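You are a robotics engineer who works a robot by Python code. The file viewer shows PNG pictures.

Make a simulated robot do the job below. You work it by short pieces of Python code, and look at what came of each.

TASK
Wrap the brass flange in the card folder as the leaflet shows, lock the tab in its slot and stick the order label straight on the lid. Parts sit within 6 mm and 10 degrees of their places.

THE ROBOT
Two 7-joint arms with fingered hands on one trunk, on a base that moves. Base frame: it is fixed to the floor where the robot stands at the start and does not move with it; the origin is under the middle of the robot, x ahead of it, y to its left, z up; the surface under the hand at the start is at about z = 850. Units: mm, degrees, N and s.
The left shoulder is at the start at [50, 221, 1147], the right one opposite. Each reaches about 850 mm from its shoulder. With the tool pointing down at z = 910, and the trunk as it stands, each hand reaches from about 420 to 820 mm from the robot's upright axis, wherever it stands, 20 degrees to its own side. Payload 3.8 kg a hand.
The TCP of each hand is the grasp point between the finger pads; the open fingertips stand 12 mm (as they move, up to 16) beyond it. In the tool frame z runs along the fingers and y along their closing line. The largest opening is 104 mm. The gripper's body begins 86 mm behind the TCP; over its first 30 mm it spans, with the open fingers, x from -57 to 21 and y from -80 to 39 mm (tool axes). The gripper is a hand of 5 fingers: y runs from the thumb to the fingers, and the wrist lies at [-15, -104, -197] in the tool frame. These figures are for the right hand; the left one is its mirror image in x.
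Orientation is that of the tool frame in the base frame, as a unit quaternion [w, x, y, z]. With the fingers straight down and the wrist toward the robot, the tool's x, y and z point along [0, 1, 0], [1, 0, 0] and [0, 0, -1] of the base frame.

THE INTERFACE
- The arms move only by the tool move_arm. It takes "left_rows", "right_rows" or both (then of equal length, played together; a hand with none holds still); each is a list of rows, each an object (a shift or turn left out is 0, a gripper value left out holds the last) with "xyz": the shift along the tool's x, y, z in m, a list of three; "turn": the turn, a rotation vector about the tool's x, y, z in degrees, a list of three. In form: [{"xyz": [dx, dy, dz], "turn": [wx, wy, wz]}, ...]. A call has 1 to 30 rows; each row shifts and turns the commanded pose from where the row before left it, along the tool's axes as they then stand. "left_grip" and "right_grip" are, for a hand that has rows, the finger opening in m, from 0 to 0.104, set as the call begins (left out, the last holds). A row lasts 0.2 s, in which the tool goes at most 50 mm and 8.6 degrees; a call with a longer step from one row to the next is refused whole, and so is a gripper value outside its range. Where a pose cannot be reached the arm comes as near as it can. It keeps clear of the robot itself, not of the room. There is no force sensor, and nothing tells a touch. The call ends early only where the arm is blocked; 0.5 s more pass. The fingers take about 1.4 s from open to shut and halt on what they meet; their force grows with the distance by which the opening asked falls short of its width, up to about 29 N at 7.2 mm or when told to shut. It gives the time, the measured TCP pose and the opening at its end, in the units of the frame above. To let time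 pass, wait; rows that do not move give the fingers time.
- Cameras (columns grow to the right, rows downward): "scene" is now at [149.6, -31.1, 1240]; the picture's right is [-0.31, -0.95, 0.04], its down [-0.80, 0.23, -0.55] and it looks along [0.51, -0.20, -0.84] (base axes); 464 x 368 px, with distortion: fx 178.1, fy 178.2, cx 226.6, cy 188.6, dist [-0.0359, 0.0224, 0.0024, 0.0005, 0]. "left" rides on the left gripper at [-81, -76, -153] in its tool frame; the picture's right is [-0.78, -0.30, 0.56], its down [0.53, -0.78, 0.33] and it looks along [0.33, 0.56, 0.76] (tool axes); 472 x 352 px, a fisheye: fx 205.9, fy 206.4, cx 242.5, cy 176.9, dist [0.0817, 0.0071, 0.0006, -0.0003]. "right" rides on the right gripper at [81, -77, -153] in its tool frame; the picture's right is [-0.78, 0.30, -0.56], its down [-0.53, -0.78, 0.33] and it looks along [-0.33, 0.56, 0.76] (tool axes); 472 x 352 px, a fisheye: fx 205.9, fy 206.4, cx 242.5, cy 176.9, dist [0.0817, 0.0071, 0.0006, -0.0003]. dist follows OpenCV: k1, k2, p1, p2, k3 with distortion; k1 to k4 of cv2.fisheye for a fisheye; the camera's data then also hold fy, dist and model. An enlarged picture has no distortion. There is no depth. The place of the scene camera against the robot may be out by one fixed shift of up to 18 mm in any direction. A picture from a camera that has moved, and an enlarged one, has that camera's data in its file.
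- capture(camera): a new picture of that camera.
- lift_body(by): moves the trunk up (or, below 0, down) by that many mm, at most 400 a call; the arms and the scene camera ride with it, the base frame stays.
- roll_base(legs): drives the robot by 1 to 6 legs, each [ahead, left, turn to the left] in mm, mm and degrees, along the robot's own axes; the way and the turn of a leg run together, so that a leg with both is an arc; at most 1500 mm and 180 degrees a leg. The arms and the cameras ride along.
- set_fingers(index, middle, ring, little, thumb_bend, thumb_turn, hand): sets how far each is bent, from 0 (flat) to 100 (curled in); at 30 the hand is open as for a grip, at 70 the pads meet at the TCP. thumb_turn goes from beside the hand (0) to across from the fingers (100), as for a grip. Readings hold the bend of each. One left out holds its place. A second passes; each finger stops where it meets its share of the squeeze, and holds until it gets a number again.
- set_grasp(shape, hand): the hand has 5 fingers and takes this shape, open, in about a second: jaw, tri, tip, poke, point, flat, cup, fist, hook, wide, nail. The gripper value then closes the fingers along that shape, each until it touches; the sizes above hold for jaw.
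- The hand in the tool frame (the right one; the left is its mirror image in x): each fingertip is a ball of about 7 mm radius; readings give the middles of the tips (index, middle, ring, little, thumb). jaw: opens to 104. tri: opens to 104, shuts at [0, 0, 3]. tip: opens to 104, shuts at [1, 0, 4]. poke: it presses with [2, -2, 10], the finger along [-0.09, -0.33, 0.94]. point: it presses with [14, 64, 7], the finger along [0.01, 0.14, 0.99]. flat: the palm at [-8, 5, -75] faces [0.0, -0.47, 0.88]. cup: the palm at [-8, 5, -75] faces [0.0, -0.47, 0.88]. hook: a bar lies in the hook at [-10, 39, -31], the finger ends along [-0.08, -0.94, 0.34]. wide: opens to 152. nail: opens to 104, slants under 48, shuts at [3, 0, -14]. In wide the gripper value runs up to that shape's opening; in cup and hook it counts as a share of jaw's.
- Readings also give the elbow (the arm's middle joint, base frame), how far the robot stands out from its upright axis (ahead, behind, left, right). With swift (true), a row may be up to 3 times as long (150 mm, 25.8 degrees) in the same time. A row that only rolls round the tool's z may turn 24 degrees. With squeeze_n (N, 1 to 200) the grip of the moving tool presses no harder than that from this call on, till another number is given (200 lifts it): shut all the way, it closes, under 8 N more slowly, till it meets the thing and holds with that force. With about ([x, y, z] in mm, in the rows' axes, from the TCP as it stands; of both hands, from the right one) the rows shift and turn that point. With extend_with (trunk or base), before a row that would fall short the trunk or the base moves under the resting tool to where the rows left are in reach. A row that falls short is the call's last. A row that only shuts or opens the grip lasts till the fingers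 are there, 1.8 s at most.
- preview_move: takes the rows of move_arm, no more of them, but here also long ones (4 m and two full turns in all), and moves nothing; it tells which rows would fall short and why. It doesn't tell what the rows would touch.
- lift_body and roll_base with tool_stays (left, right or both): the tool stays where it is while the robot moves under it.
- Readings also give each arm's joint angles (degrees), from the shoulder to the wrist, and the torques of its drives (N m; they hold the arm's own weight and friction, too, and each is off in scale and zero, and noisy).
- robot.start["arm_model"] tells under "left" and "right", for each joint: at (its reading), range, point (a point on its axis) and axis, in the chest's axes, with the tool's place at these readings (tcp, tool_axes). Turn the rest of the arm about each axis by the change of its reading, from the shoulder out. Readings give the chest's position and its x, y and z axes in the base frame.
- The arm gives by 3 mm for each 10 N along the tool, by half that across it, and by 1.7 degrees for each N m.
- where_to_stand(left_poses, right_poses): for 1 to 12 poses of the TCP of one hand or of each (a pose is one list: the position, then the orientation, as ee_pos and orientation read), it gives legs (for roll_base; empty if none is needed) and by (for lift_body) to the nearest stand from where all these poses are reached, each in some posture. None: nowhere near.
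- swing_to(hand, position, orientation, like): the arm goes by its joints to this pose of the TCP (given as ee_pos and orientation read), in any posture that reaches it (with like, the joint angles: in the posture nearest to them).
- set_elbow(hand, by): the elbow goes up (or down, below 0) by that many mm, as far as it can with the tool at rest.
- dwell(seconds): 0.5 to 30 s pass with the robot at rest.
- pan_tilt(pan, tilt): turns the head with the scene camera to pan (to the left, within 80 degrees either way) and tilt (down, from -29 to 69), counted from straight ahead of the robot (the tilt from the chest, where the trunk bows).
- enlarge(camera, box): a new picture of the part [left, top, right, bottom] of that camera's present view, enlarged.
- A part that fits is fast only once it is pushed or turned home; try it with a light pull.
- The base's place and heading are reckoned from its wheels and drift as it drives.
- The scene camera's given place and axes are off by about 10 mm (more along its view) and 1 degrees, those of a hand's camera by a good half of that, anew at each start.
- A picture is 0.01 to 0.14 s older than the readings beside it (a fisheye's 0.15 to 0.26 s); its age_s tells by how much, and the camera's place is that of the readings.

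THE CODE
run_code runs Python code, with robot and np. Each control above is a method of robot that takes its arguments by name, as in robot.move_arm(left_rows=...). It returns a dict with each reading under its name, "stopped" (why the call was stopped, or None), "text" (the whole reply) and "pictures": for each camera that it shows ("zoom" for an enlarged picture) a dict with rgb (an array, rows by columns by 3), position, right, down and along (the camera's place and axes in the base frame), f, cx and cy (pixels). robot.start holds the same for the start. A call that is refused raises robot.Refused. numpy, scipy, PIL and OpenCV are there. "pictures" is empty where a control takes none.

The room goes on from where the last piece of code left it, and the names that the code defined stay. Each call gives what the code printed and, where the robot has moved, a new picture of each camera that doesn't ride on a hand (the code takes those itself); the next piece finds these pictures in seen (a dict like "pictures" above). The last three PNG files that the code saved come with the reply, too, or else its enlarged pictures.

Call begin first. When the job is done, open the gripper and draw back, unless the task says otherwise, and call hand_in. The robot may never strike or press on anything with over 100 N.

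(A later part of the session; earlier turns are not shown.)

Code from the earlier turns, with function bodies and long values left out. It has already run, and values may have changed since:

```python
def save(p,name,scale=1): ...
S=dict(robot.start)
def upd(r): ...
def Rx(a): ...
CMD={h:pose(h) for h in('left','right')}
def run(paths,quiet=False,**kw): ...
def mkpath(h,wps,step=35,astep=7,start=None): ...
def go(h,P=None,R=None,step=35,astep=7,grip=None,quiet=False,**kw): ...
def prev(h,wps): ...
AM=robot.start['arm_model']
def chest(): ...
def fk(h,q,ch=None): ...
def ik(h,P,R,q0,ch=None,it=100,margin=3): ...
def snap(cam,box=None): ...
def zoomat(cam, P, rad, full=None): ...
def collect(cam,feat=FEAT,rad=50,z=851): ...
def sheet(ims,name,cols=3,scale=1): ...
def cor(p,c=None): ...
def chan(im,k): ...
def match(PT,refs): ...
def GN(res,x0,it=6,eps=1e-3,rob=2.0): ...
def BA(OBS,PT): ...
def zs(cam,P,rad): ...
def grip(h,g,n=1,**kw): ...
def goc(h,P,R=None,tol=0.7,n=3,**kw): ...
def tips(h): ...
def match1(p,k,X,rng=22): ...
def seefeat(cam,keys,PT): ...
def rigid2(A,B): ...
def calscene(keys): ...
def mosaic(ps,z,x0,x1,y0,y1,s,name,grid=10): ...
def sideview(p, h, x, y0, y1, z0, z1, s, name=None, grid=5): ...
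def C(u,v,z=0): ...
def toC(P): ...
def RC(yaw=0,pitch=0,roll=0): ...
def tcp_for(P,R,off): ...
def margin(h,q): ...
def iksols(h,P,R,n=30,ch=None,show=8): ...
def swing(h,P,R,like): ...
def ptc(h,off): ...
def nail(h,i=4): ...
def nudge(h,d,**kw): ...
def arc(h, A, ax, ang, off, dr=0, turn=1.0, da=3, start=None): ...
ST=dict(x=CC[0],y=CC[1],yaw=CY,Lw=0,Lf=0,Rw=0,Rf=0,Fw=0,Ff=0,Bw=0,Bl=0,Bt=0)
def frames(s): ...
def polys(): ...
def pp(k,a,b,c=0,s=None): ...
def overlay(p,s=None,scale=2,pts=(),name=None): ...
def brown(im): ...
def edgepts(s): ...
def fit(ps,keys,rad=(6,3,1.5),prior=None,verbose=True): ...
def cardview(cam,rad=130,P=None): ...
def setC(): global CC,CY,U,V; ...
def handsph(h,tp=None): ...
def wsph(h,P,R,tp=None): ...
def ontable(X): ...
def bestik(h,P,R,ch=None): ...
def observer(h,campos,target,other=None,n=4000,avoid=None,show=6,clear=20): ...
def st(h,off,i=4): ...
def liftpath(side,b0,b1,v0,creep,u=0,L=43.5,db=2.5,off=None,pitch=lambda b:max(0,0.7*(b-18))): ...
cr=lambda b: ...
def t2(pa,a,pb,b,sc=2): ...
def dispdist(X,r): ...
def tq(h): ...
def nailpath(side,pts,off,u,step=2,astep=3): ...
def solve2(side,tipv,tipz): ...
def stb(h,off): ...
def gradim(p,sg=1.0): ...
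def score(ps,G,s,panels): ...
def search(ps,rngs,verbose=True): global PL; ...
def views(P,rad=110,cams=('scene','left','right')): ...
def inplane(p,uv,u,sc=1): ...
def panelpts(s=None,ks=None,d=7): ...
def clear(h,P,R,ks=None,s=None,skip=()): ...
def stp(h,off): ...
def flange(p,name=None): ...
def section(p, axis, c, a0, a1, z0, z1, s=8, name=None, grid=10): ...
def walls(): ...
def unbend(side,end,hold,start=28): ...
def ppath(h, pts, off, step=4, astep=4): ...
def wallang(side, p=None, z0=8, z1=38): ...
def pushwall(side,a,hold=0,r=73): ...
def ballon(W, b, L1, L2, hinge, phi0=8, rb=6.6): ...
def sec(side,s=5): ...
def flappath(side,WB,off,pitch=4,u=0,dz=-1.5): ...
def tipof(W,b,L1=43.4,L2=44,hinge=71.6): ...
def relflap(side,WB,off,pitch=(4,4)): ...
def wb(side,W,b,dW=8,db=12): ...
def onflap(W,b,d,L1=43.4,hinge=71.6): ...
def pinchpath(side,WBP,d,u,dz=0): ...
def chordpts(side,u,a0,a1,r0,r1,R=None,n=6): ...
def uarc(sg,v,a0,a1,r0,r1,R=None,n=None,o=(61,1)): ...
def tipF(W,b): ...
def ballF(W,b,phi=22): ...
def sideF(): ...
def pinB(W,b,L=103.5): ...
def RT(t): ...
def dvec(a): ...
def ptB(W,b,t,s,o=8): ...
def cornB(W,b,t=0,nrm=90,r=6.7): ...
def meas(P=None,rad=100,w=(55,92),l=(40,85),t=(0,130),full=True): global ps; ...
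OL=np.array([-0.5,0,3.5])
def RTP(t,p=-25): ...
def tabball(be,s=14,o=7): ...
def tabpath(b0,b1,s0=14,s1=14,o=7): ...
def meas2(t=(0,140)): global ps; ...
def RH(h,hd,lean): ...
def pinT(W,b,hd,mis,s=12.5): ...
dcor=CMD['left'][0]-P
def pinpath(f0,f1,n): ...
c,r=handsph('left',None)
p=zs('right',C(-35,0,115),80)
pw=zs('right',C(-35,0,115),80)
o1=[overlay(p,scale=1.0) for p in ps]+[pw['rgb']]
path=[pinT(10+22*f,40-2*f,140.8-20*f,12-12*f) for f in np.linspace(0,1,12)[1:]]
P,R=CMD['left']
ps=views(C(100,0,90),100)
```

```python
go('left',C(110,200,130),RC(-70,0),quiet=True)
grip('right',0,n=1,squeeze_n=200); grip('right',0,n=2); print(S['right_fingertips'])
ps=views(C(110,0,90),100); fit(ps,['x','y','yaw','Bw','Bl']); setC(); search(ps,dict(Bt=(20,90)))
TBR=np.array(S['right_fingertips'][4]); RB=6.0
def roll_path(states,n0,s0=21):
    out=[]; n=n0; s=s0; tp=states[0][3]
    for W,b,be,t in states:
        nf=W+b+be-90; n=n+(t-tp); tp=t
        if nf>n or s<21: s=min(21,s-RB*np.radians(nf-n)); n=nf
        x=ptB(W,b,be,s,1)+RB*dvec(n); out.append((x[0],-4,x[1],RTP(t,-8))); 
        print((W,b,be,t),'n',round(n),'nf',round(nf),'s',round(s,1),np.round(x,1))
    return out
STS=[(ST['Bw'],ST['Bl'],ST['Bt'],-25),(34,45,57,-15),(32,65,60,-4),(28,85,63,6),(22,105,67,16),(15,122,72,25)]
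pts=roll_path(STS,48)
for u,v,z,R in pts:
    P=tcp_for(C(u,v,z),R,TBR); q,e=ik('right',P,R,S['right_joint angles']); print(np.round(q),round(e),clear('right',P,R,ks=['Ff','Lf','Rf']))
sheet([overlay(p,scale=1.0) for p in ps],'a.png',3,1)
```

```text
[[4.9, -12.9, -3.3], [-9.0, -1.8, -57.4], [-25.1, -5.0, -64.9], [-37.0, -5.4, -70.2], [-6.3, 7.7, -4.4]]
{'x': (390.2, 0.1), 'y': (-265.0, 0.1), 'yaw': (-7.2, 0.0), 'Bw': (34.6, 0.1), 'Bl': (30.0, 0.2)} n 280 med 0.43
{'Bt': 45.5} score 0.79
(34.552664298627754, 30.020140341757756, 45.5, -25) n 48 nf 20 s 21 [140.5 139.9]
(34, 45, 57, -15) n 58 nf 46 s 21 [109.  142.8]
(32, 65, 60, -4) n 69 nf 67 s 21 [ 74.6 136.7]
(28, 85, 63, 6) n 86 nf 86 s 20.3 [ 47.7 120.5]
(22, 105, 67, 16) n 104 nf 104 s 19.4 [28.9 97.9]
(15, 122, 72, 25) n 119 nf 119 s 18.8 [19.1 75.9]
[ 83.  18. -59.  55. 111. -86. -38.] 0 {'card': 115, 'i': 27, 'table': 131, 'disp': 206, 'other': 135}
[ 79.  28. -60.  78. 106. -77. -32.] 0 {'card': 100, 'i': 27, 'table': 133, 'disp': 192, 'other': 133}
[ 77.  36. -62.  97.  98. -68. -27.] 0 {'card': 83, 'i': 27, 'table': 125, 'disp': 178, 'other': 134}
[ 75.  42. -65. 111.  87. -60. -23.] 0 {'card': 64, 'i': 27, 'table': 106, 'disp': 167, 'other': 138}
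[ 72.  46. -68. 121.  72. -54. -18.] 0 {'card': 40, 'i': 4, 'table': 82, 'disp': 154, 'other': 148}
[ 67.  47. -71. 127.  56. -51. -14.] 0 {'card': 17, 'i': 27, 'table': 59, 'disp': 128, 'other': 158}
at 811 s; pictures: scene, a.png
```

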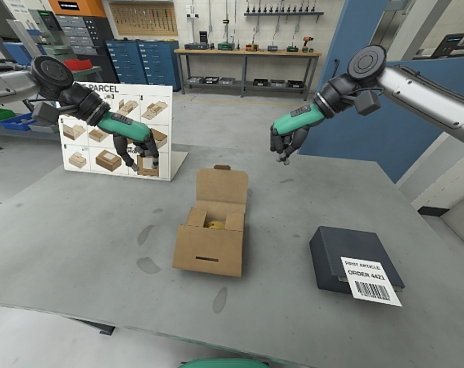

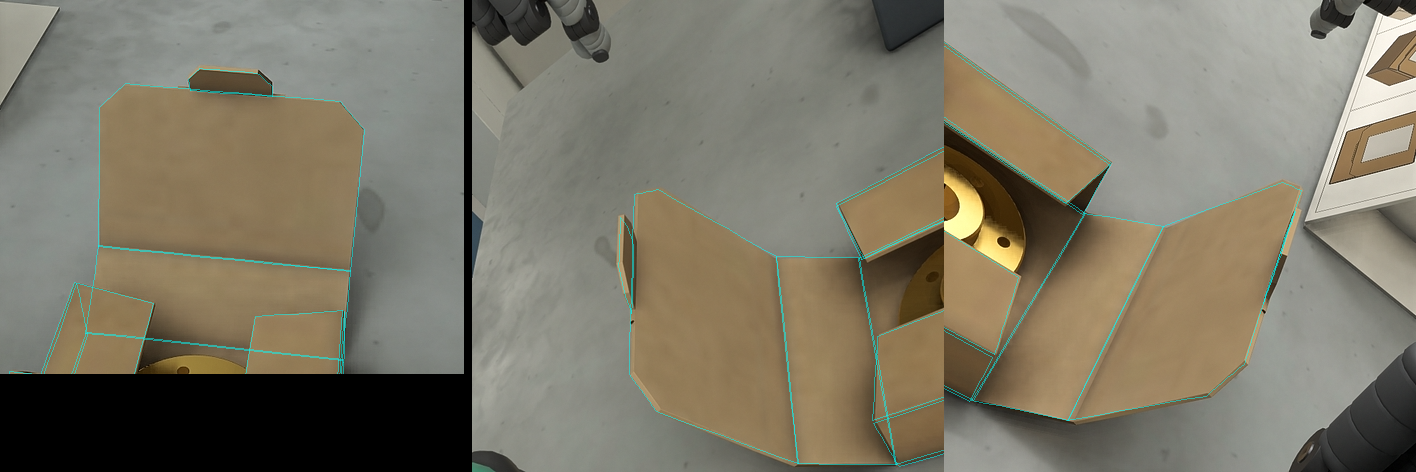

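```python
grip('right',26,n=5); upd(robot.set_fingers(index=100,hand='right')); print(S['right_fingertips'],S['right_bend'])
TBR=np.array(S['right_fingertips'][4]); RB=6.3
def roll_path(states,n0,s0=21,pit=0,v=0,verbose=True):
    out=[]; n=n0; s=s0; tp=states[0][3]
    for W,b,be,t in states:
        nf=W+b+be-90; n=n+(t-tp); tp=t
        if nf>n or s<21: s=min(21,s-RB*np.radians(nf-n)); n=nf
        x=ptB(W,b,be,s,1)+RB*dvec(n); out.append((x[0],v,x[1],RTP(t,pit))); 
        if verbose: print((round(W),round(b),round(be),t),'n',round(n),'nf',round(nf),'s',round(s,1),np.round(x,1))
    return out
STS=[(ST['Bw'],ST['Bl'],45,-25),(34,45,53,-15),(32,65,56,-4),(28,85,59,6),(22,105,63,16),(15,122,68,25)]
pts=roll_path(STS,46)
u,v,z,R=pts[0]; a=12*dvec(46)
go('right',tcp_for(C(u+a[0]+5,-20,z+a[1]+30),R,TBR),R,quiet=True)
goc('right',tcp_for(C(u+a[0]*.4,0,z+a[1]*.4),R,TBR),R,step=8)
ps=views(C(135,0,135),45,cams=('left','right')); p=ps[0]
sheet([overlay(p,scale=1.0,pts=[tips('right')[4]]) for p in ps]+[section(ps[0],'v',0,110,170,110,170,7.8)],'a.png',3,1); print(toC(tips('right')[4]))
```

```text
[[5.1, -14.0, -15.2], [-8.9, -3.2, -47.3], [-25.0, -6.8, -56.4], [-35.9, -7.1, -62.1], [0.6, -22.2, 2.5]] [81.0, 93.0, 95.0, 96.0, 59.0, 100.0]
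(35, 30, 45, -25) n 46 nf 20 s 21 [141.1 140. ]
(34, 45, 53, -15) n 56 nf 42 s 21 [110.5 143.9]
(32, 65, 56, -4) n 67 nf 63 s 21 [ 75.5 138.2]
(28, 85, 59, 6) n 82 nf 82 s 20.5 [ 48.2 122.2]
(22, 105, 63, 16) n 100 nf 100 s 19.6 [28.9 99.6]
(15, 122, 68, 25) n 115 nf 115 s 18.9 [18.7 77.6]
right at [ 538.1 -260.8  997.3] off [0.3 0.5 1.4] cmd [ 540.  -262.5  996. ] rot [ 0.  -0.1 -0.1]
[145.1   1.9 144. ]
at 819 s; pictures: scene, a.png
```

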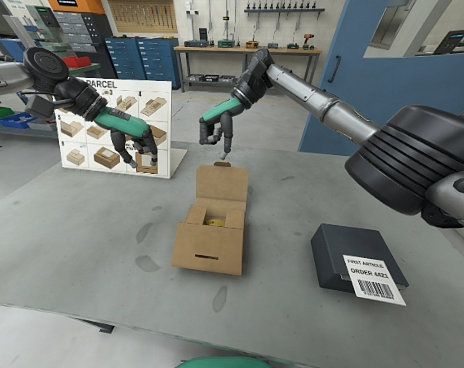

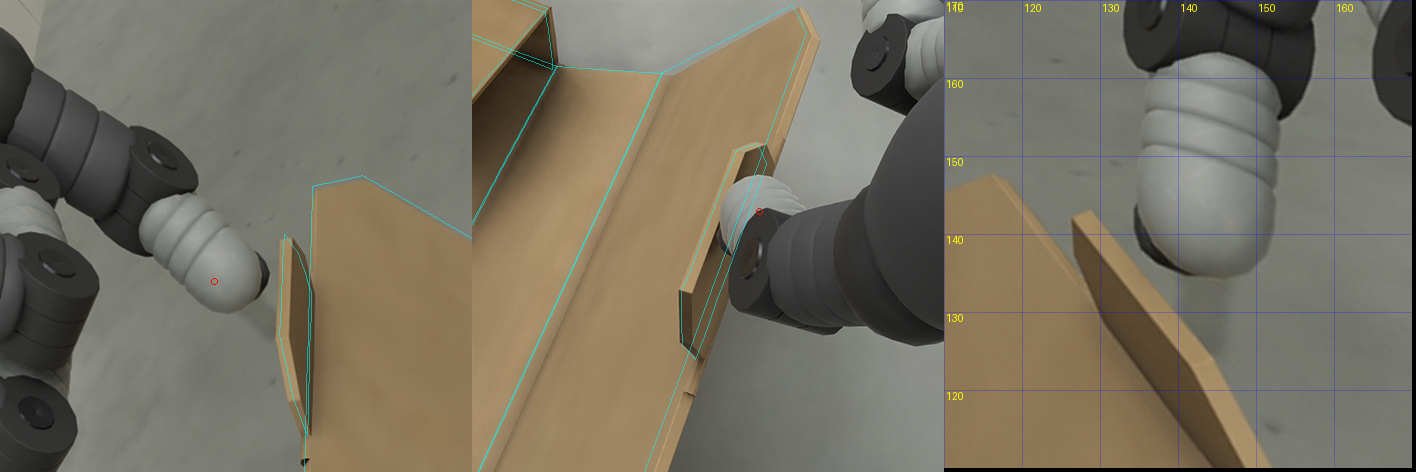

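```python
upd(robot.set_fingers(index=100,hand='right')); print(S['right_fingertips'],S['right_bend'])
TBR=np.array(S['right_fingertips'][4]); RB=7.3
pts=roll_path(STS,44)
pts=[(u-0.5,-1,z-1,R) for u,v,z,R in pts]
run({'right':ppath('right',pts[:3],TBR,step=3,astep=3)},quiet=True)
def meas3(w,l,t,P=None,rad=85):
    global ps
    b=toC(tips('right')[4]); ps=views(C(b[0]+15,0,b[2]-30) if P is None else P,rad)
    search(ps,dict(Bw=w,Bl=l),verbose=False); fit(ps,['x','y','yaw','Bw','Bl'],rad=(4,2,1.5)); setC(); search(ps,dict(Bt=t),verbose=False)
    b=toC(tips('right')[4])[[0,2]]; d=b-tipof(ST['Bw'],ST['Bl'],49.5,95.5,61); a=ST['Bw']+ST['Bl']+ST['Bt']
    print({k:round(ST[k],1) for k in('Bw','Bl','Bt')},'ball',b,'s',round(d@dvec(a),1),'o',round(d@dvec(a-90),1)); print('cmd',toC(CMD['right'][0]+CMD['right'][1]@TBR),S['right_joint torques'])
    sheet([overlay(p,scale=1.1) for p in ps],'a.png',3,1)
meas3((25,70),(25,75),(35,80))
```

```text
[[4.7, -4.8, -57.7], [-8.9, -3.2, -47.3], [-25.0, -6.8, -56.4], [-35.9, -7.1, -62.1], [-0.2, -20.8, 3.0]] [100.0, 93.0, 95.0, 96.0, 38.0, 100.0]
(35, 30, 45, -25) n 44 nf 20 s 21 [141.9 140.5]
(34, 45, 53, -15) n 54 nf 42 s 21 [111.2 144.6]
(32, 65, 56, -4) n 65 nf 63 s 21 [ 76.2 139.1]
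(28, 85, 59, 6) n 82 nf 82 s 20.1 [ 48.6 123.2]
(22, 105, 63, 16) n 100 nf 100 s 19.1 [ 29.2 100.7]
(15, 122, 68, 25) n 115 nf 115 s 18.3 [18.9 78.7]
{'x': (390.1, 0.1), 'y': (-264.5, 0.1), 'yaw': (-7.3, 0.0), 'Bw': (41.7, 0.2), 'Bl': (46.8, 0.2)} n 236 med 0.48
{'Bw': 41.7, 'Bl': 46.8, 'Bt': 53.0} ball [ 75.7 140.2] s 26.1 o -6.9
cmd [ 75.8  -1.4 138.1] [15.47, 0.49, 7.93, 1.57, 0.32, 0.25, -0.19]
at 826 s; pictures: scene, a.png
```

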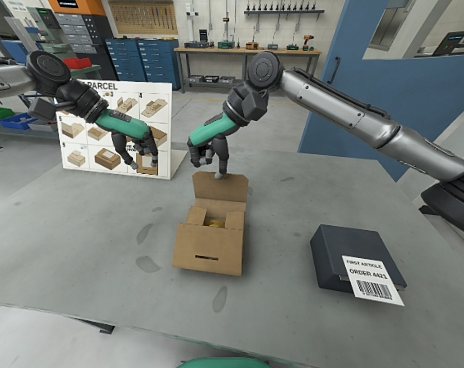

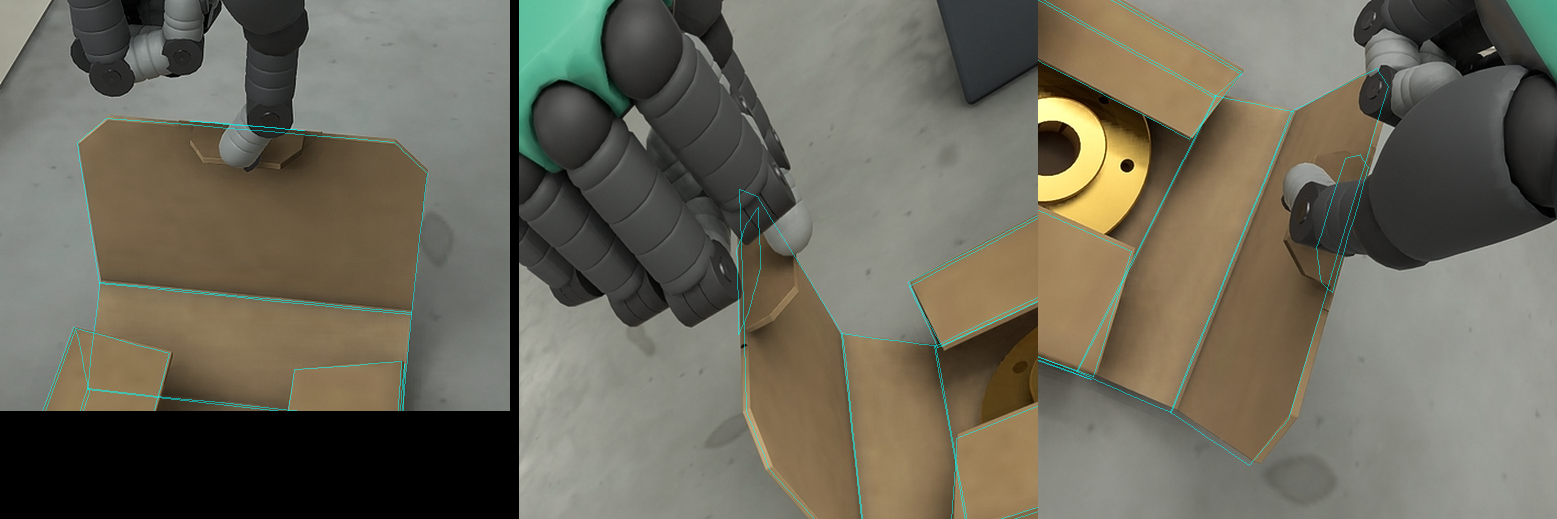

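```python
meas3((35,50),(40,55),(60,130),rad=50)
print(ptB(ST['Bw'],ST['Bl'],ST['Bt'],21,1),ptB(ST['Bw'],ST['Bl'],ST['Bt'],0,0))
section(ps[1],'v',18,60,120,100,160,8,'b.png');
```

```text
{'x': (390.2, 0.2), 'y': (-265.4, 0.1), 'yaw': (-7.0, 0.1), 'Bw': (41.9, 0.3), 'Bl': (46.8, 0.2)} n 136 med 0.23
{'Bw': 41.9, 'Bl': 46.8, 'Bt': 94.0} ball [ 75.5 140.2] s 24.0 o 11.8
cmd [ 75.6  -0.8 138.1] [15.47, 0.49, 7.93, 1.57, 0.32, 0.25, -0.19]
[ 79.  129.6] [100.1 129.5]
at 826 s; pictures: a.png, b.png
```

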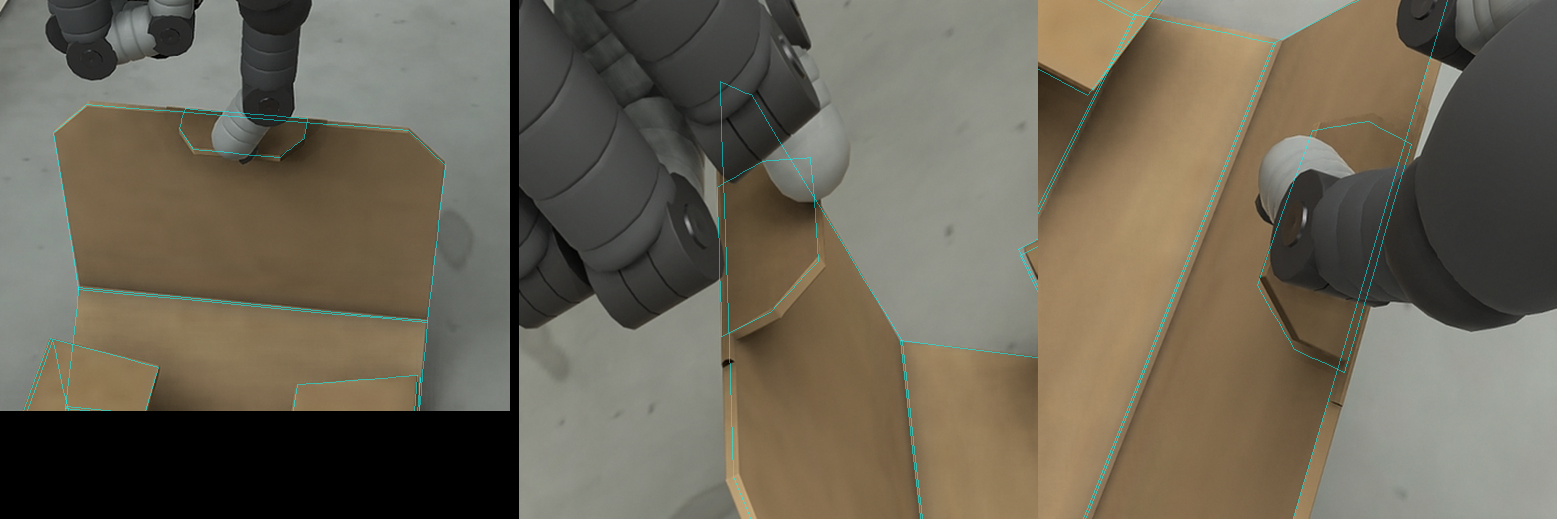

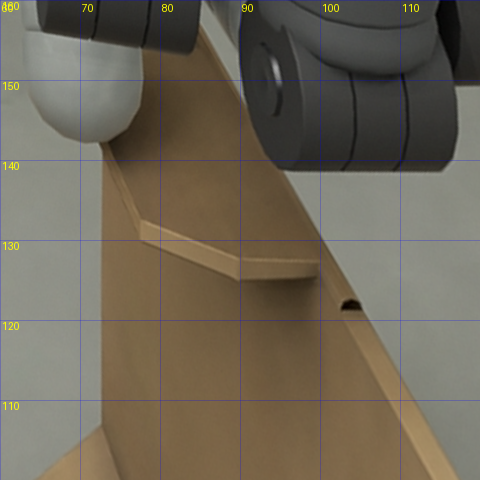

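```python
run({'right':ppath('right',[(90,-1,139,None),(105,-1,141,None),(115,-1,150,None),(120,-1,170,RTP(0,10))],TBR,step=3,astep=3)},quiet=True)
print(S['right_bend'],S['right_fingertips'][4])
meas3((30,50),(25,50),(50,90),P=C(110,0,125),rad=70)
```

```text
[100.0, 93.0, 95.0, 96.0, 37.0, 100.0] [0.0, -20.4, 3.8]
{'x': (390.9, 0.1), 'y': (-265.5, 0.2), 'yaw': (-7.2, 0.1), 'Bw': (33.7, 0.1), 'Bl': (31.4, 0.2)} n 186 med 0.33
{'Bw': 33.7, 'Bl': 31.4, 'Bt': 59.0} ball [117.6 169.2] s 58.6 o 10.0
cmd [119.3  -0.7 170. ] [18.08, -0.33, 8.02, 0.63, 0.16, 0.33, -0.26]
at 831 s; pictures: scene, a.png
```

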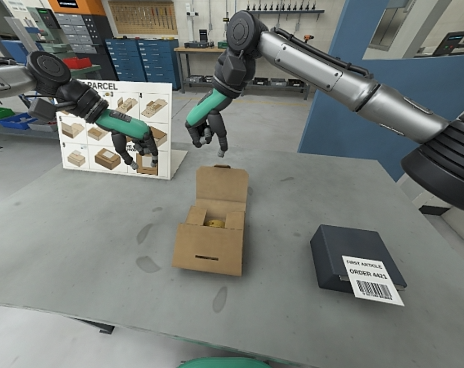

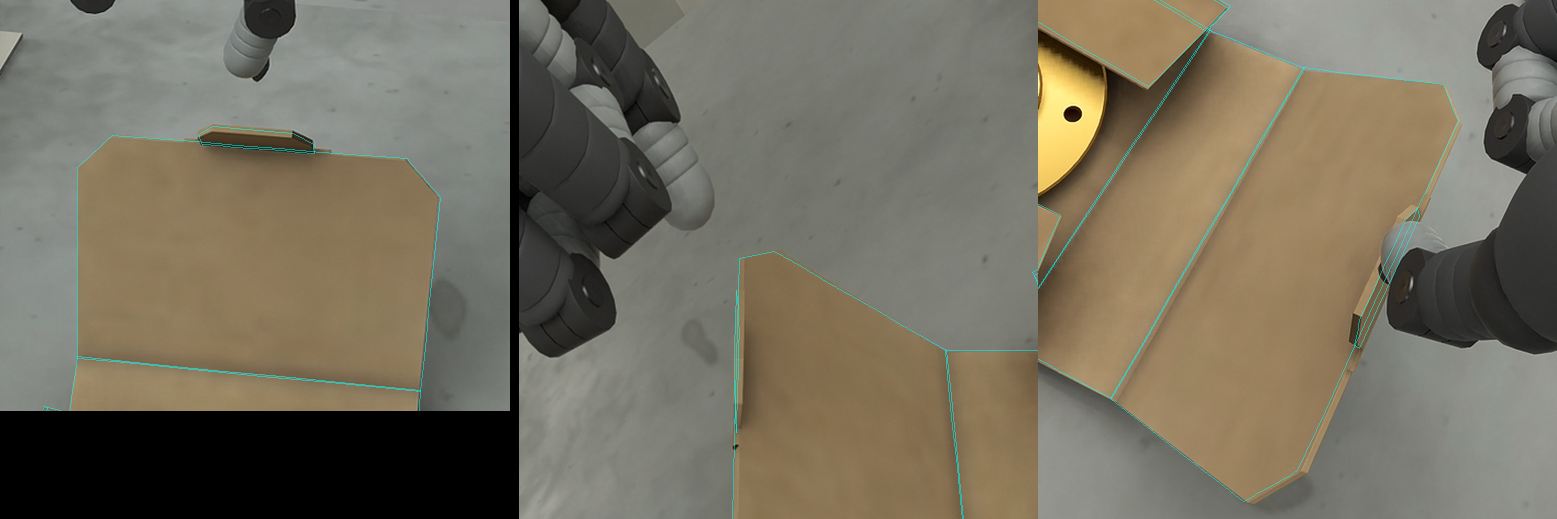

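```python
go('right',CMD['right'][0]+[0,0,25],quiet=True)
upd(robot.set_grasp(shape='tip',hand='right')); grip('right',80,n=3); print(S['right_fingertips'],S['right_bend'])
TBR=np.array(S['right_fingertips'][4]); RB=8.0
STS=[(ST['Bw'],ST['Bl'],59,-20),(34,37,72,-8),(31,39,92,2),(26,40,110,10),(20,41,128,15)]
pts=roll_path(STS,34,s0=18,pit=-8,v=-1)
u,v,z,R=pts[0]; a=dvec(34)
print(clear('right',tcp_for(C(u,v,z),R,TBR),R,ks=['Bl']))
go('right',tcp_for(C(u+12*a[0],v,z+35),R,TBR),R,quiet=True)
goc('right',tcp_for(C(u+5*a[0],v,z+5*a[1]),R,TBR),R,step=8); print(toC(tips('right')[4]))
ps=views(C(140,0,135),45)
sheet([overlay(p,scale=1.0,pts=[tips('right')[4]]) for p in ps]+[section(ps[1],'v',0,110,170,105,165,7.8)],'a.png',4,1)
```

```text
[[0.2, 46.8, 2.8], [-9.6, -3.7, -46.7], [-24.8, -7.5, -55.4], [-35.9, -8.6, -61.6], [0.6, -48.0, 2.7]] [39.0, 93.0, 95.0, 96.0, 38.0, 98.0]
(34, 31, 59, -20) n 34 nf 34 s 18.0 [139.6 135.1]
(34, 37, 72, -8) n 53 nf 53 s 17.0 [125.  136.4]
(31, 39, 92, 2) n 72 nf 72 s 15.8 [123.9 129.7]
(26, 40, 110, 10) n 86 nf 86 s 14.9 [130.1 120. ]
(20, 41, 128, 15) n 99 nf 99 s 13.8 [138.8 108.2]
{'card': 11, 'i': 31, 'table': 126, 'disp': 258, 'other': 64}
right at [ 543.5 -237.   997.2] off [0.4 1.2 0.2] cmd [ 543.7 -238.6  996.2] rot [-0.2 -0.  -0.2]
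[143.9   0.2 138.3]
at 839 s; pictures: scene, a.png
```

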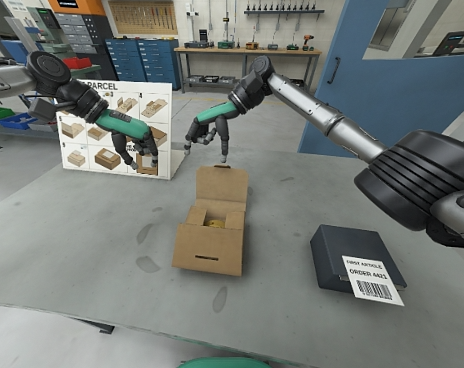

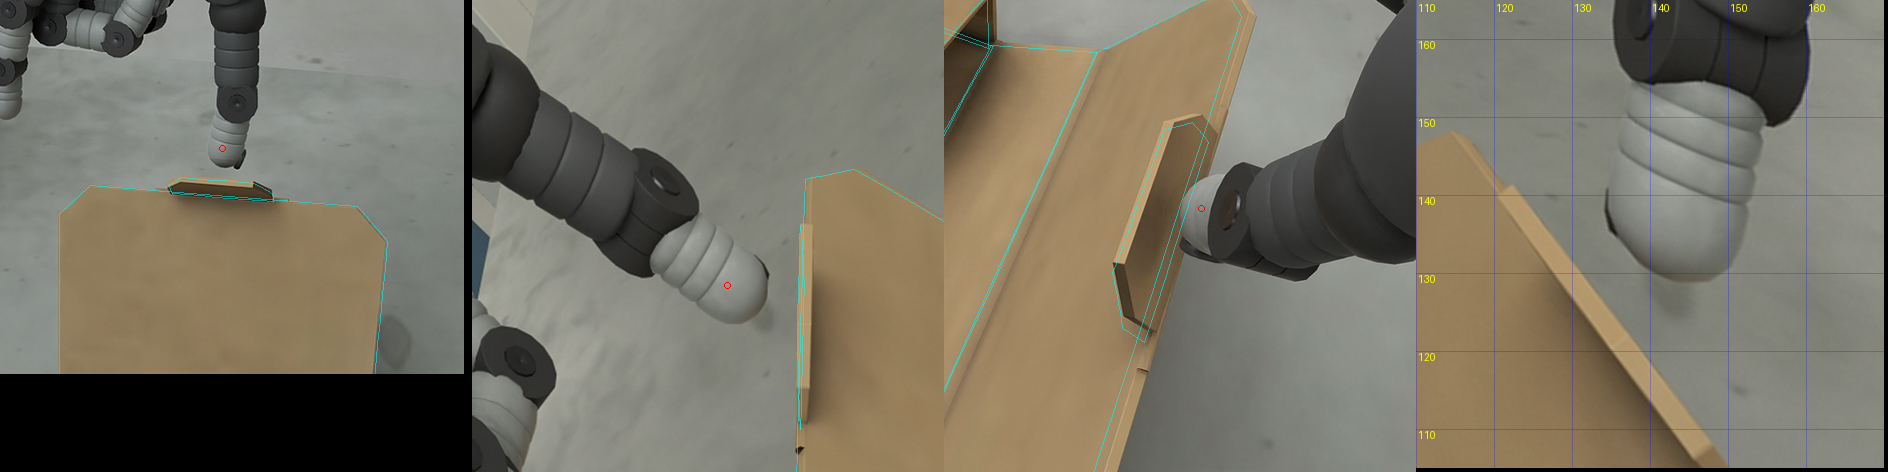

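```python
RB=8.3
pts=roll_path(STS,34,s0=17.5,pit=6,v=-1)
print([clear('right',tcp_for(C(u,v,z),R,TBR),R,ks=['Bl']) for u,v,z,R in pts[::2]])
u,v,z,R=pts[0]
run({'right':ppath('right',[(u+4,v,z+3,R)]+pts[:4],TBR,step=2,astep=3)},quiet=True)
meas3((15,45),(25,55),(70,135),P=C(135,0,110),rad=55)
```

```text
(34, 31, 59, -20) n 34 nf 34 s 17.5 [140.2 134.8]
(34, 37, 72, -8) n 53 nf 53 s 16.5 [125.6 136.3]
(31, 39, 92, 2) n 72 nf 72 s 15.2 [124.5 129.8]
(26, 40, 110, 10) n 86 nf 86 s 14.3 [130.7 120.2]
(20, 41, 128, 15) n 99 nf 99 s 13.2 [139.4 108.6]
[{'card': 11, 'i': 31, 'table': 116, 'disp': 258, 'other': 68}, {'card': 14, 'i': 31, 'table': 111, 'disp': 251, 'other': 64}, {'card': -7, 'i': 31, 'table': 90, 'disp': 252, 'other': 64}]
{'x': (391.0, 0.2), 'y': (-264.6, 0.3), 'yaw': (-7.5, 0.1), 'Bw': (27.6, 0.2), 'Bl': (36.6, 0.4)} n 111 med 0.25
{'Bw': 27.6, 'Bl': 36.6, 'Bt': 107.0} ball [130.4 120.9] s 17.7 o 8.5
cmd [130.8  -1.3 120.2] [15.98, -0.41, 8.1, 1.31, 0.19, 0.58, -0.1]
at 845 s; pictures: scene, a.png
```

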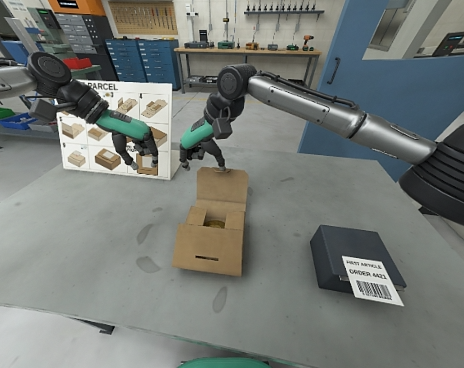

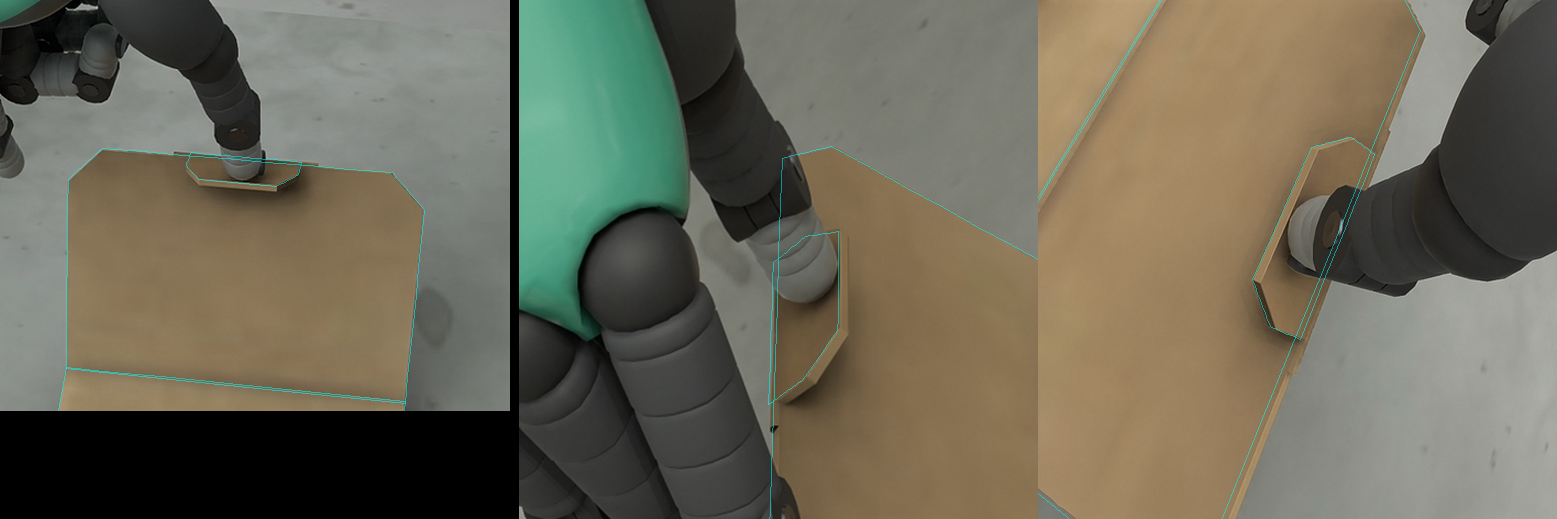

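```python
pts=roll_path([(27.6,36.6,108,10),(24,36.5,120,10),(20,36,131,10)],82,s0=17,pit=6,v=-1)
run({'right':ppath('right',pts[1:],TBR,step=1.5,astep=3)},quiet=True)
meas3((10,35),(25,45),(100,150),P=C(145,0,100),rad=55)
```

```text
(28, 37, 108, 10) n 82 nf 82 s 17.0 [130.9 121.4]
(24, 36, 120, 10) n 90 nf 90 s 15.8 [137.4 113.4]
(20, 36, 131, 10) n 97 nf 97 s 14.8 [145.1 104.5]
{'x': (391.0, 0.3), 'y': (-263.6, 0.3), 'yaw': (-7.9, 0.1), 'Bw': (20.2, 0.3), 'Bl': (34.2, 0.7)} n 100 med 0.47
{'Bw': 20.2, 'Bl': 34.2, 'Bt': 117.0} ball [145.9 105.9] s 18.5 o 7.5
cmd [145.2  -0.9 104.5] [16.64, -0.8, 8.33, 1.11, 0.17, 0.41, -0.19]
at 848 s; pictures: scene, a.png
```

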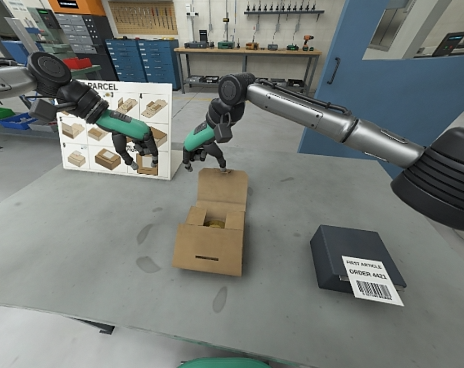

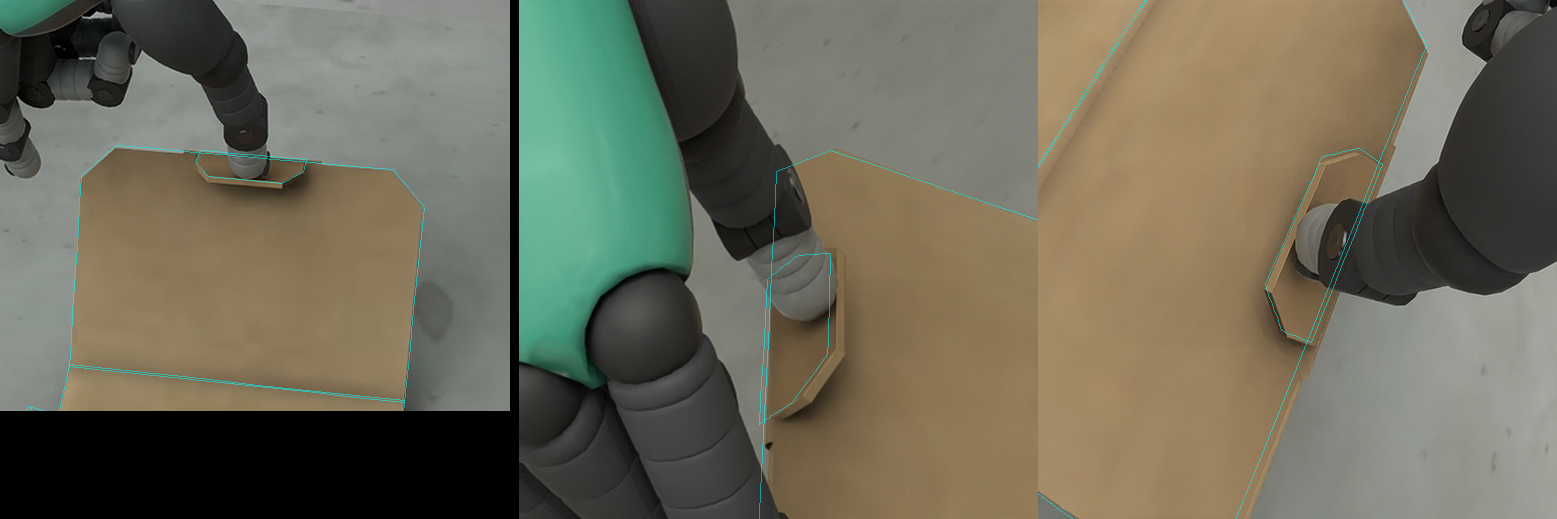

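```python
run({'right':ppath('right',[(147,-1,98.5,None)],TBR,step=1.5,astep=3)},quiet=True)
meas3((5,30),(25,45),(100,150),P=C(148,0,95),rad=55)
section(ps[1],'v',20,120,185,60,120,9,'b.png'); print([np.round(ptB(ST['Bw'],ST['Bl'],ST['Bt'],s,0),1) for s in (0,10.5,21)])
```

```text
{'x': (390.9, 0.2), 'y': (-264.3, 0.3), 'yaw': (-7.5, 0.1), 'Bw': (22.6, 0.3), 'Bl': (26.9, 0.7)} n 93 med 0.29
{'Bw': 22.6, 'Bl': 26.9, 'Bt': 97.0} ball [147.   97.5] s 20.8 o -7.9
cmd [147.   -1.2  98.5] [17.66, 0.14, 8.9, 1.32, -0.02, 0.63, -0.29]
[array([168.7,  92.7]), array([159.9,  98.5]), array([151.2, 104.3])]
at 849 s; pictures: scene, a.png, b.png
```

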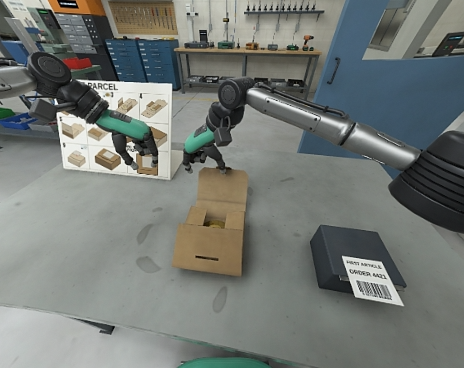

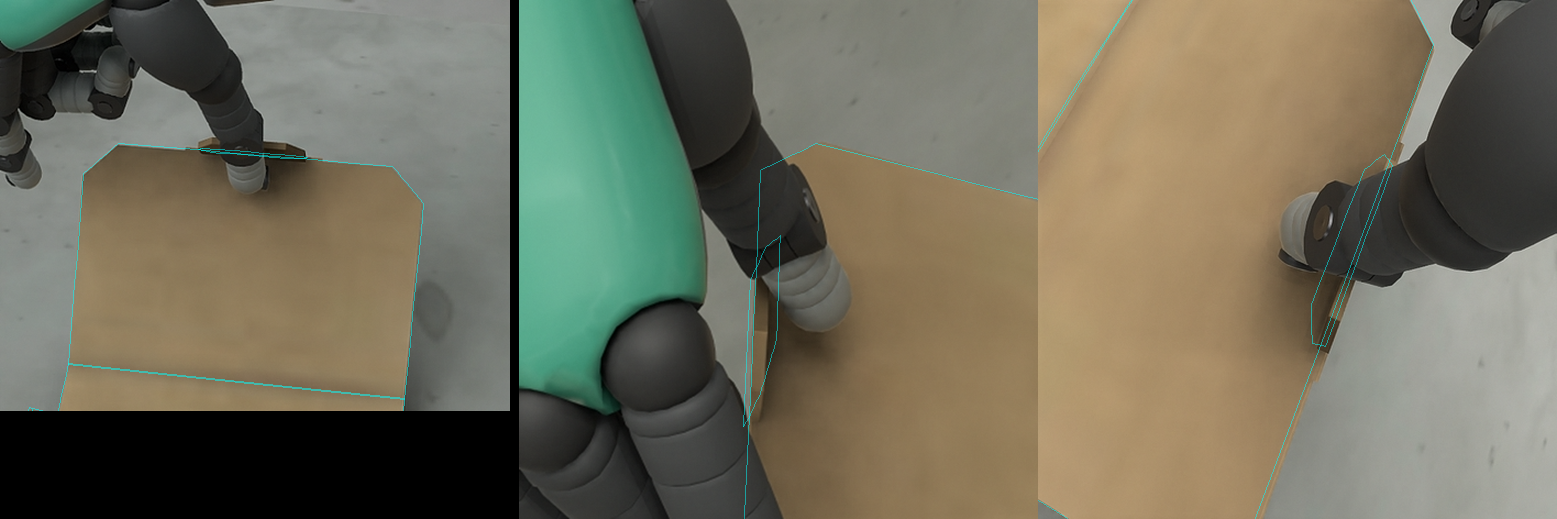

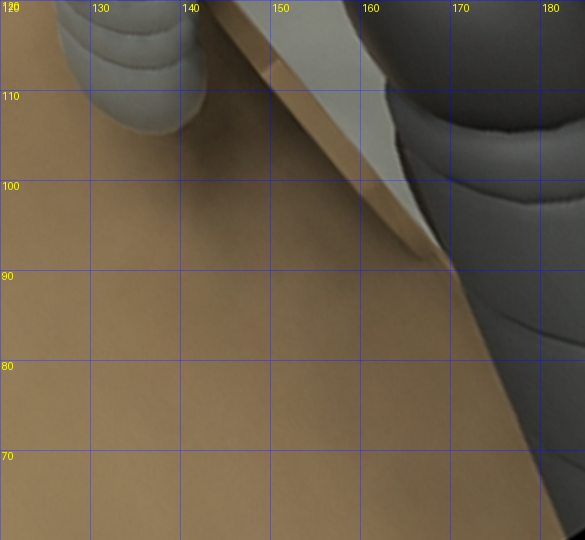

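```python
run({'right':ppath('right',[(130,-1,108,None),(108,-1,120,None),(98,-1,135,None),(98,-1,165,RTP(0,6))],TBR,step=3,astep=3)},quiet=True)
meas3((20,45),(20,45),(60,110),P=C(135,0,105),rad=75)
section(ps[1],'v',20,110,175,85,145,9,'b.png'); print([np.round(ptB(ST['Bw'],ST['Bl'],ST['Bt'],s,0),1) for s in (0,10.5,21)])
```

```text
{'x': (390.7, 0.1), 'y': (-265.9, 0.3), 'yaw': (-6.7, 0.1), 'Bw': (25.4, 0.2), 'Bl': (27.7, 0.3)} n 136 med 0.41
{'Bw': 25.4, 'Bl': 27.7, 'Bt': 80.5} ball [ 98.1 164.4] s 92.5 o -1.7
cmd [ 98.   -0.8 165. ] [17.71, -0.41, 8.72, 0.51, 0.1, 0.43, -0.26]
[array([163.1,  98.6]), array([155.9, 106.2]), array([148.6, 113.8])]
at 856 s; pictures: scene, a.png, b.png
```

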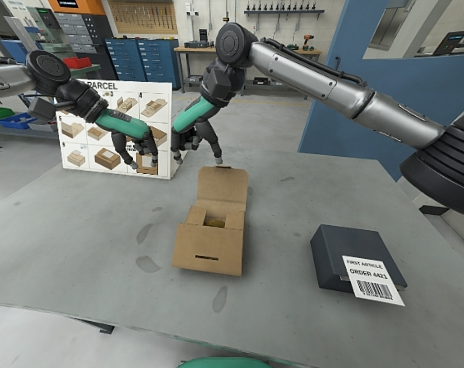

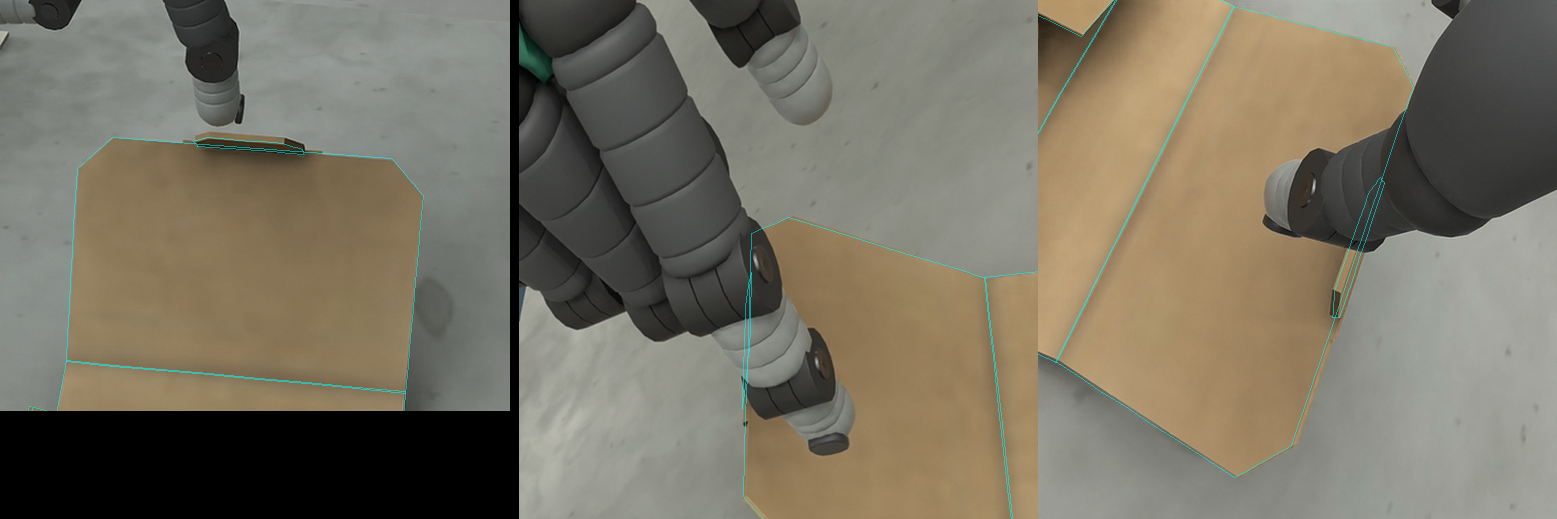

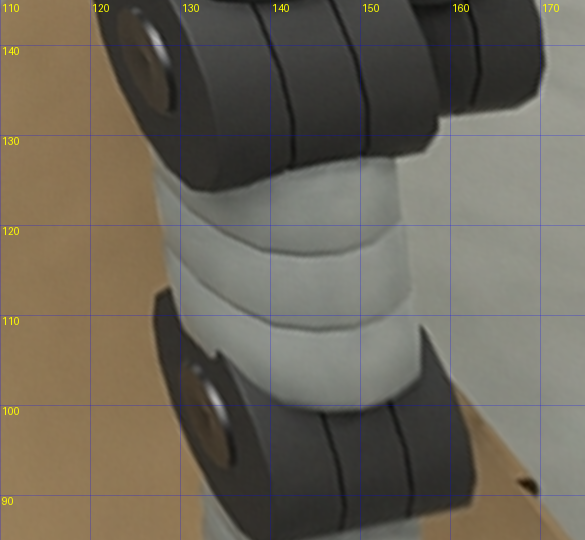

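```python
ST.update(x=390.6,y=-264.9,yaw=-7.2); setC()
STS=[(25.4,27.7,80.5,-25),(27,48,82,-12),(26,68,84,0),(23,88,86,11),(17,106,88,21),(10,126,90,30)]
pts=roll_path(STS,43.6,s0=7.5,pit=6,v=-1)
for u,v,z,R in pts:
    P=tcp_for(C(u,v,z),R,TBR); q,e=ik('right',P,R,S['right_joint angles']); print(np.round(q),round(e),clear('right',P,R,ks=['Ff','Lf','Rf']))
u,v,z,R=pts[0]; a=dvec(44)
go('right',tcp_for(C(u+5,v,z+45),R,TBR),R,quiet=True)
goc('right',tcp_for(C(u+5*a[0],v,z+5*a[1]),R,TBR),R,step=8); print(toC(tips('right')[4]))
ps=views(C(160,0,105),45)
sheet([overlay(p,scale=1.0,pts=[tips('right')[4]]) for p in ps]+[section(ps[1],'v',0,130,190,80,140,7.8)],'a.png',4,1)
```

```text
(25, 28, 80, -25) n 44 nf 44 s 7.5 [164.6 110.4]
(27, 48, 82, -12) n 67 nf 67 s 6.0 [127.9 126.6]
(26, 68, 84, 0) n 88 nf 88 s 4.7 [ 94.5 127.4]
(23, 88, 86, 11) n 107 nf 107 s 3.5 [ 66.2 117.4]
(17, 106, 88, 21) n 121 nf 121 s 3.0 [ 49. 102.]
(10, 126, 90, 30) n 136 nf 136 s 2.1 [32.9 80.9]
[ 93.  -6. -63.  20. 101. -94. -49.] 22 {'card': 109, 'i': 27, 'table': 92, 'disp': 266, 'other': 81}
[ 91.   9. -71.  55. 101. -83. -35.] 0 {'card': 92, 'i': 27, 'table': 108, 'disp': 252, 'other': 65}
[ 90.  19. -73.  80.  92. -74. -23.] 0 {'card': 75, 'i': 27, 'table': 108, 'disp': 241, 'other': 63}
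[ 90.  24. -77.  97.  80. -68. -13.] 0 {'card': 58, 'i': 27, 'table': 99, 'disp': 232, 'other': 66}
[ 90.  27. -82. 109.  66. -65.  -5.] 0 {'card': 44, 'i': 27, 'table': 84, 'disp': 227, 'other': 76}
[ 88.  28. -86. 117.  50. -65.   4.] 0 {'card': 26, 'i': 27, 'table': 63, 'disp': 218, 'other': 92}
STOPPED None ['right hand out of reach, approached as far as the arm can: row 4 (row 4: the arm is stretched; short by 19.0 mm and 6.0 degrees)']
right pos [ 546.7 -234.5 1006.8] err [ 0.1  0.6 -0.2] [0. 0. 0.] gap 83.7 q [ 99.7  -9.4 -67.6  15.8 104.8 -94.  -49.6] t 858.0
STOPPED None ['right hand out of reach, approached as far as the arm can: row 1 (row 1: the arm is stretched; short by 5.0 mm and 1.0 degrees)']
right pos [ 546.3 -234.5 1004.3] err [-0.3  1.2  0.2] [0. 0. 0.] gap 83.7 q [ 99.5  -9.6 -67.5  15.1 104.8 -94.2 -49.8] t 858.7
right at [ 546.3 -234.5 1004.3] off [-16.6   4.8  42.2] cmd [ 546.6 -235.7 1004.1] rot [0. 0. 0.]
[151.2   1.4 155.7]
at 859 s; pictures: scene, a.png
```

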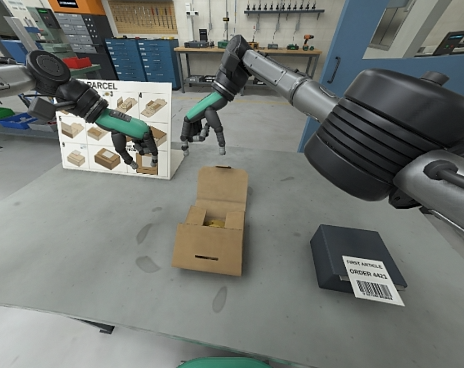

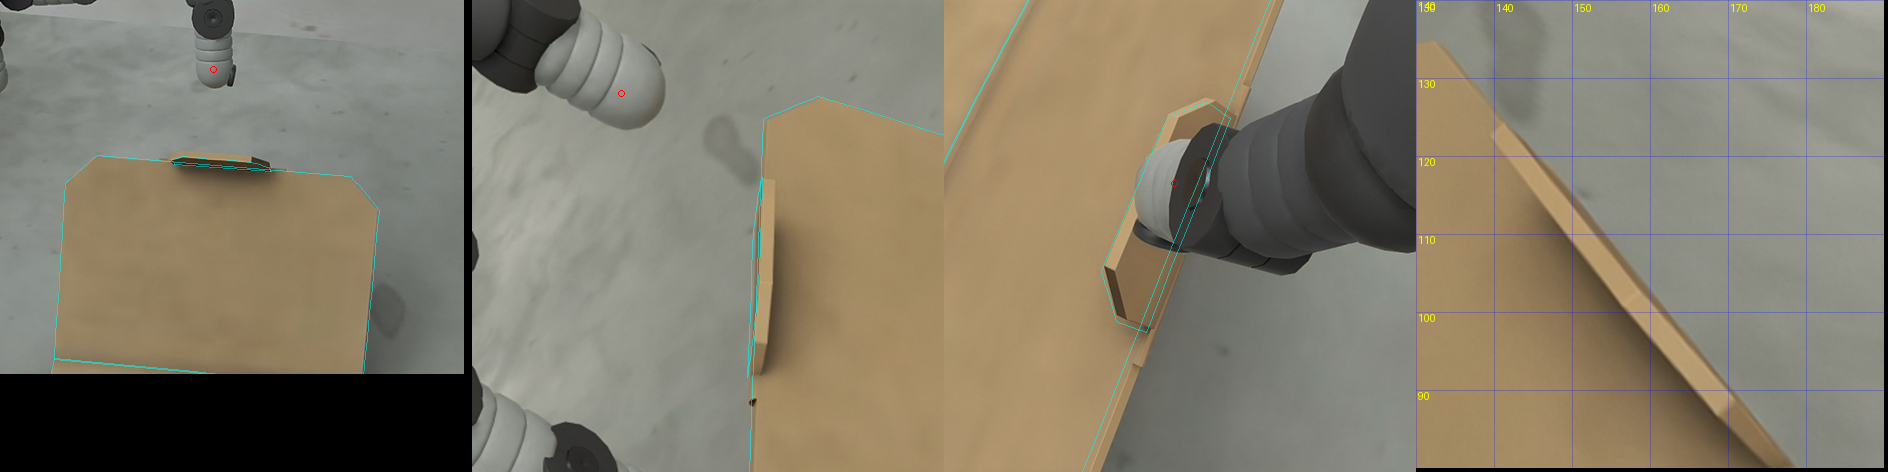

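```python
STS=[(25.4,27.7,81,-5),(27,48,87,2),(26,68,88,9),(23,88,88,16),(17,106,89,23),(10,126,90,30)]
pts=roll_path(STS,44.1,s0=10,pit=6,v=-1)
u,v,z,R=pts[0]; a=dvec(44)
print(prev('right',[(tcp_for(C(u-5,v,z+40),R,TBR),R),(tcp_for(C(u+5*a[0],v,z+5*a[1]),R,TBR),R)]).split('\n')[0])
go('right',tcp_for(C(u-5,v,z+40),R,TBR),R,quiet=True)
goc('right',tcp_for(C(u+4*a[0],v,z+4*a[1]),R,TBR),R,step=8); print(toC(tips('right')[4]))
run({'right':ppath('right',pts[:3],TBR,step=3,astep=3)},quiet=True)
meas3((15,50),(45,80),(70,125),rad=80)
```

```text
(25, 28, 81, -5) n 44 nf 44 s 10.0 [162.8 112.3]
(27, 48, 87, 2) n 72 nf 72 s 7.0 [126.1 126.7]
(26, 68, 88, 9) n 92 nf 92 s 5.1 [ 93.4 127.1]
(23, 88, 88, 16) n 109 nf 109 s 3.6 [ 65.9 117.1]
(17, 106, 89, 23) n 122 nf 122 s 2.8 [ 49. 102.]
(10, 126, 90, 30) n 136 nf 136 s 1.8 [33.1 81.1]
every row is in reach
right at [ 561.7 -239.3  963.6] off [ 0.5 -0.2  0.4] cmd [ 561.4 -238.9  962.7] rot [ 0.2 -0.2 -0.1]
[166.6  -1.4 114.8]
{'x': (390.0, 0.1), 'y': (-265.1, 0.2), 'yaw': (-7.1, 0.1), 'Bw': (32.2, 0.1), 'Bl': (31.5, 0.2)} n 175 med 0.23
{'Bw': 32.2, 'Bl': 31.5, 'Bt': 72.0} ball [ 95.2 126.7] s 45.3 o -25.1
cmd [ 94.   -0.9 127.1] [16.87, 0.34, 9.28, -0.42, -0.1, 0.6, -0.24]
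at 868 s; pictures: scene, a.png
```

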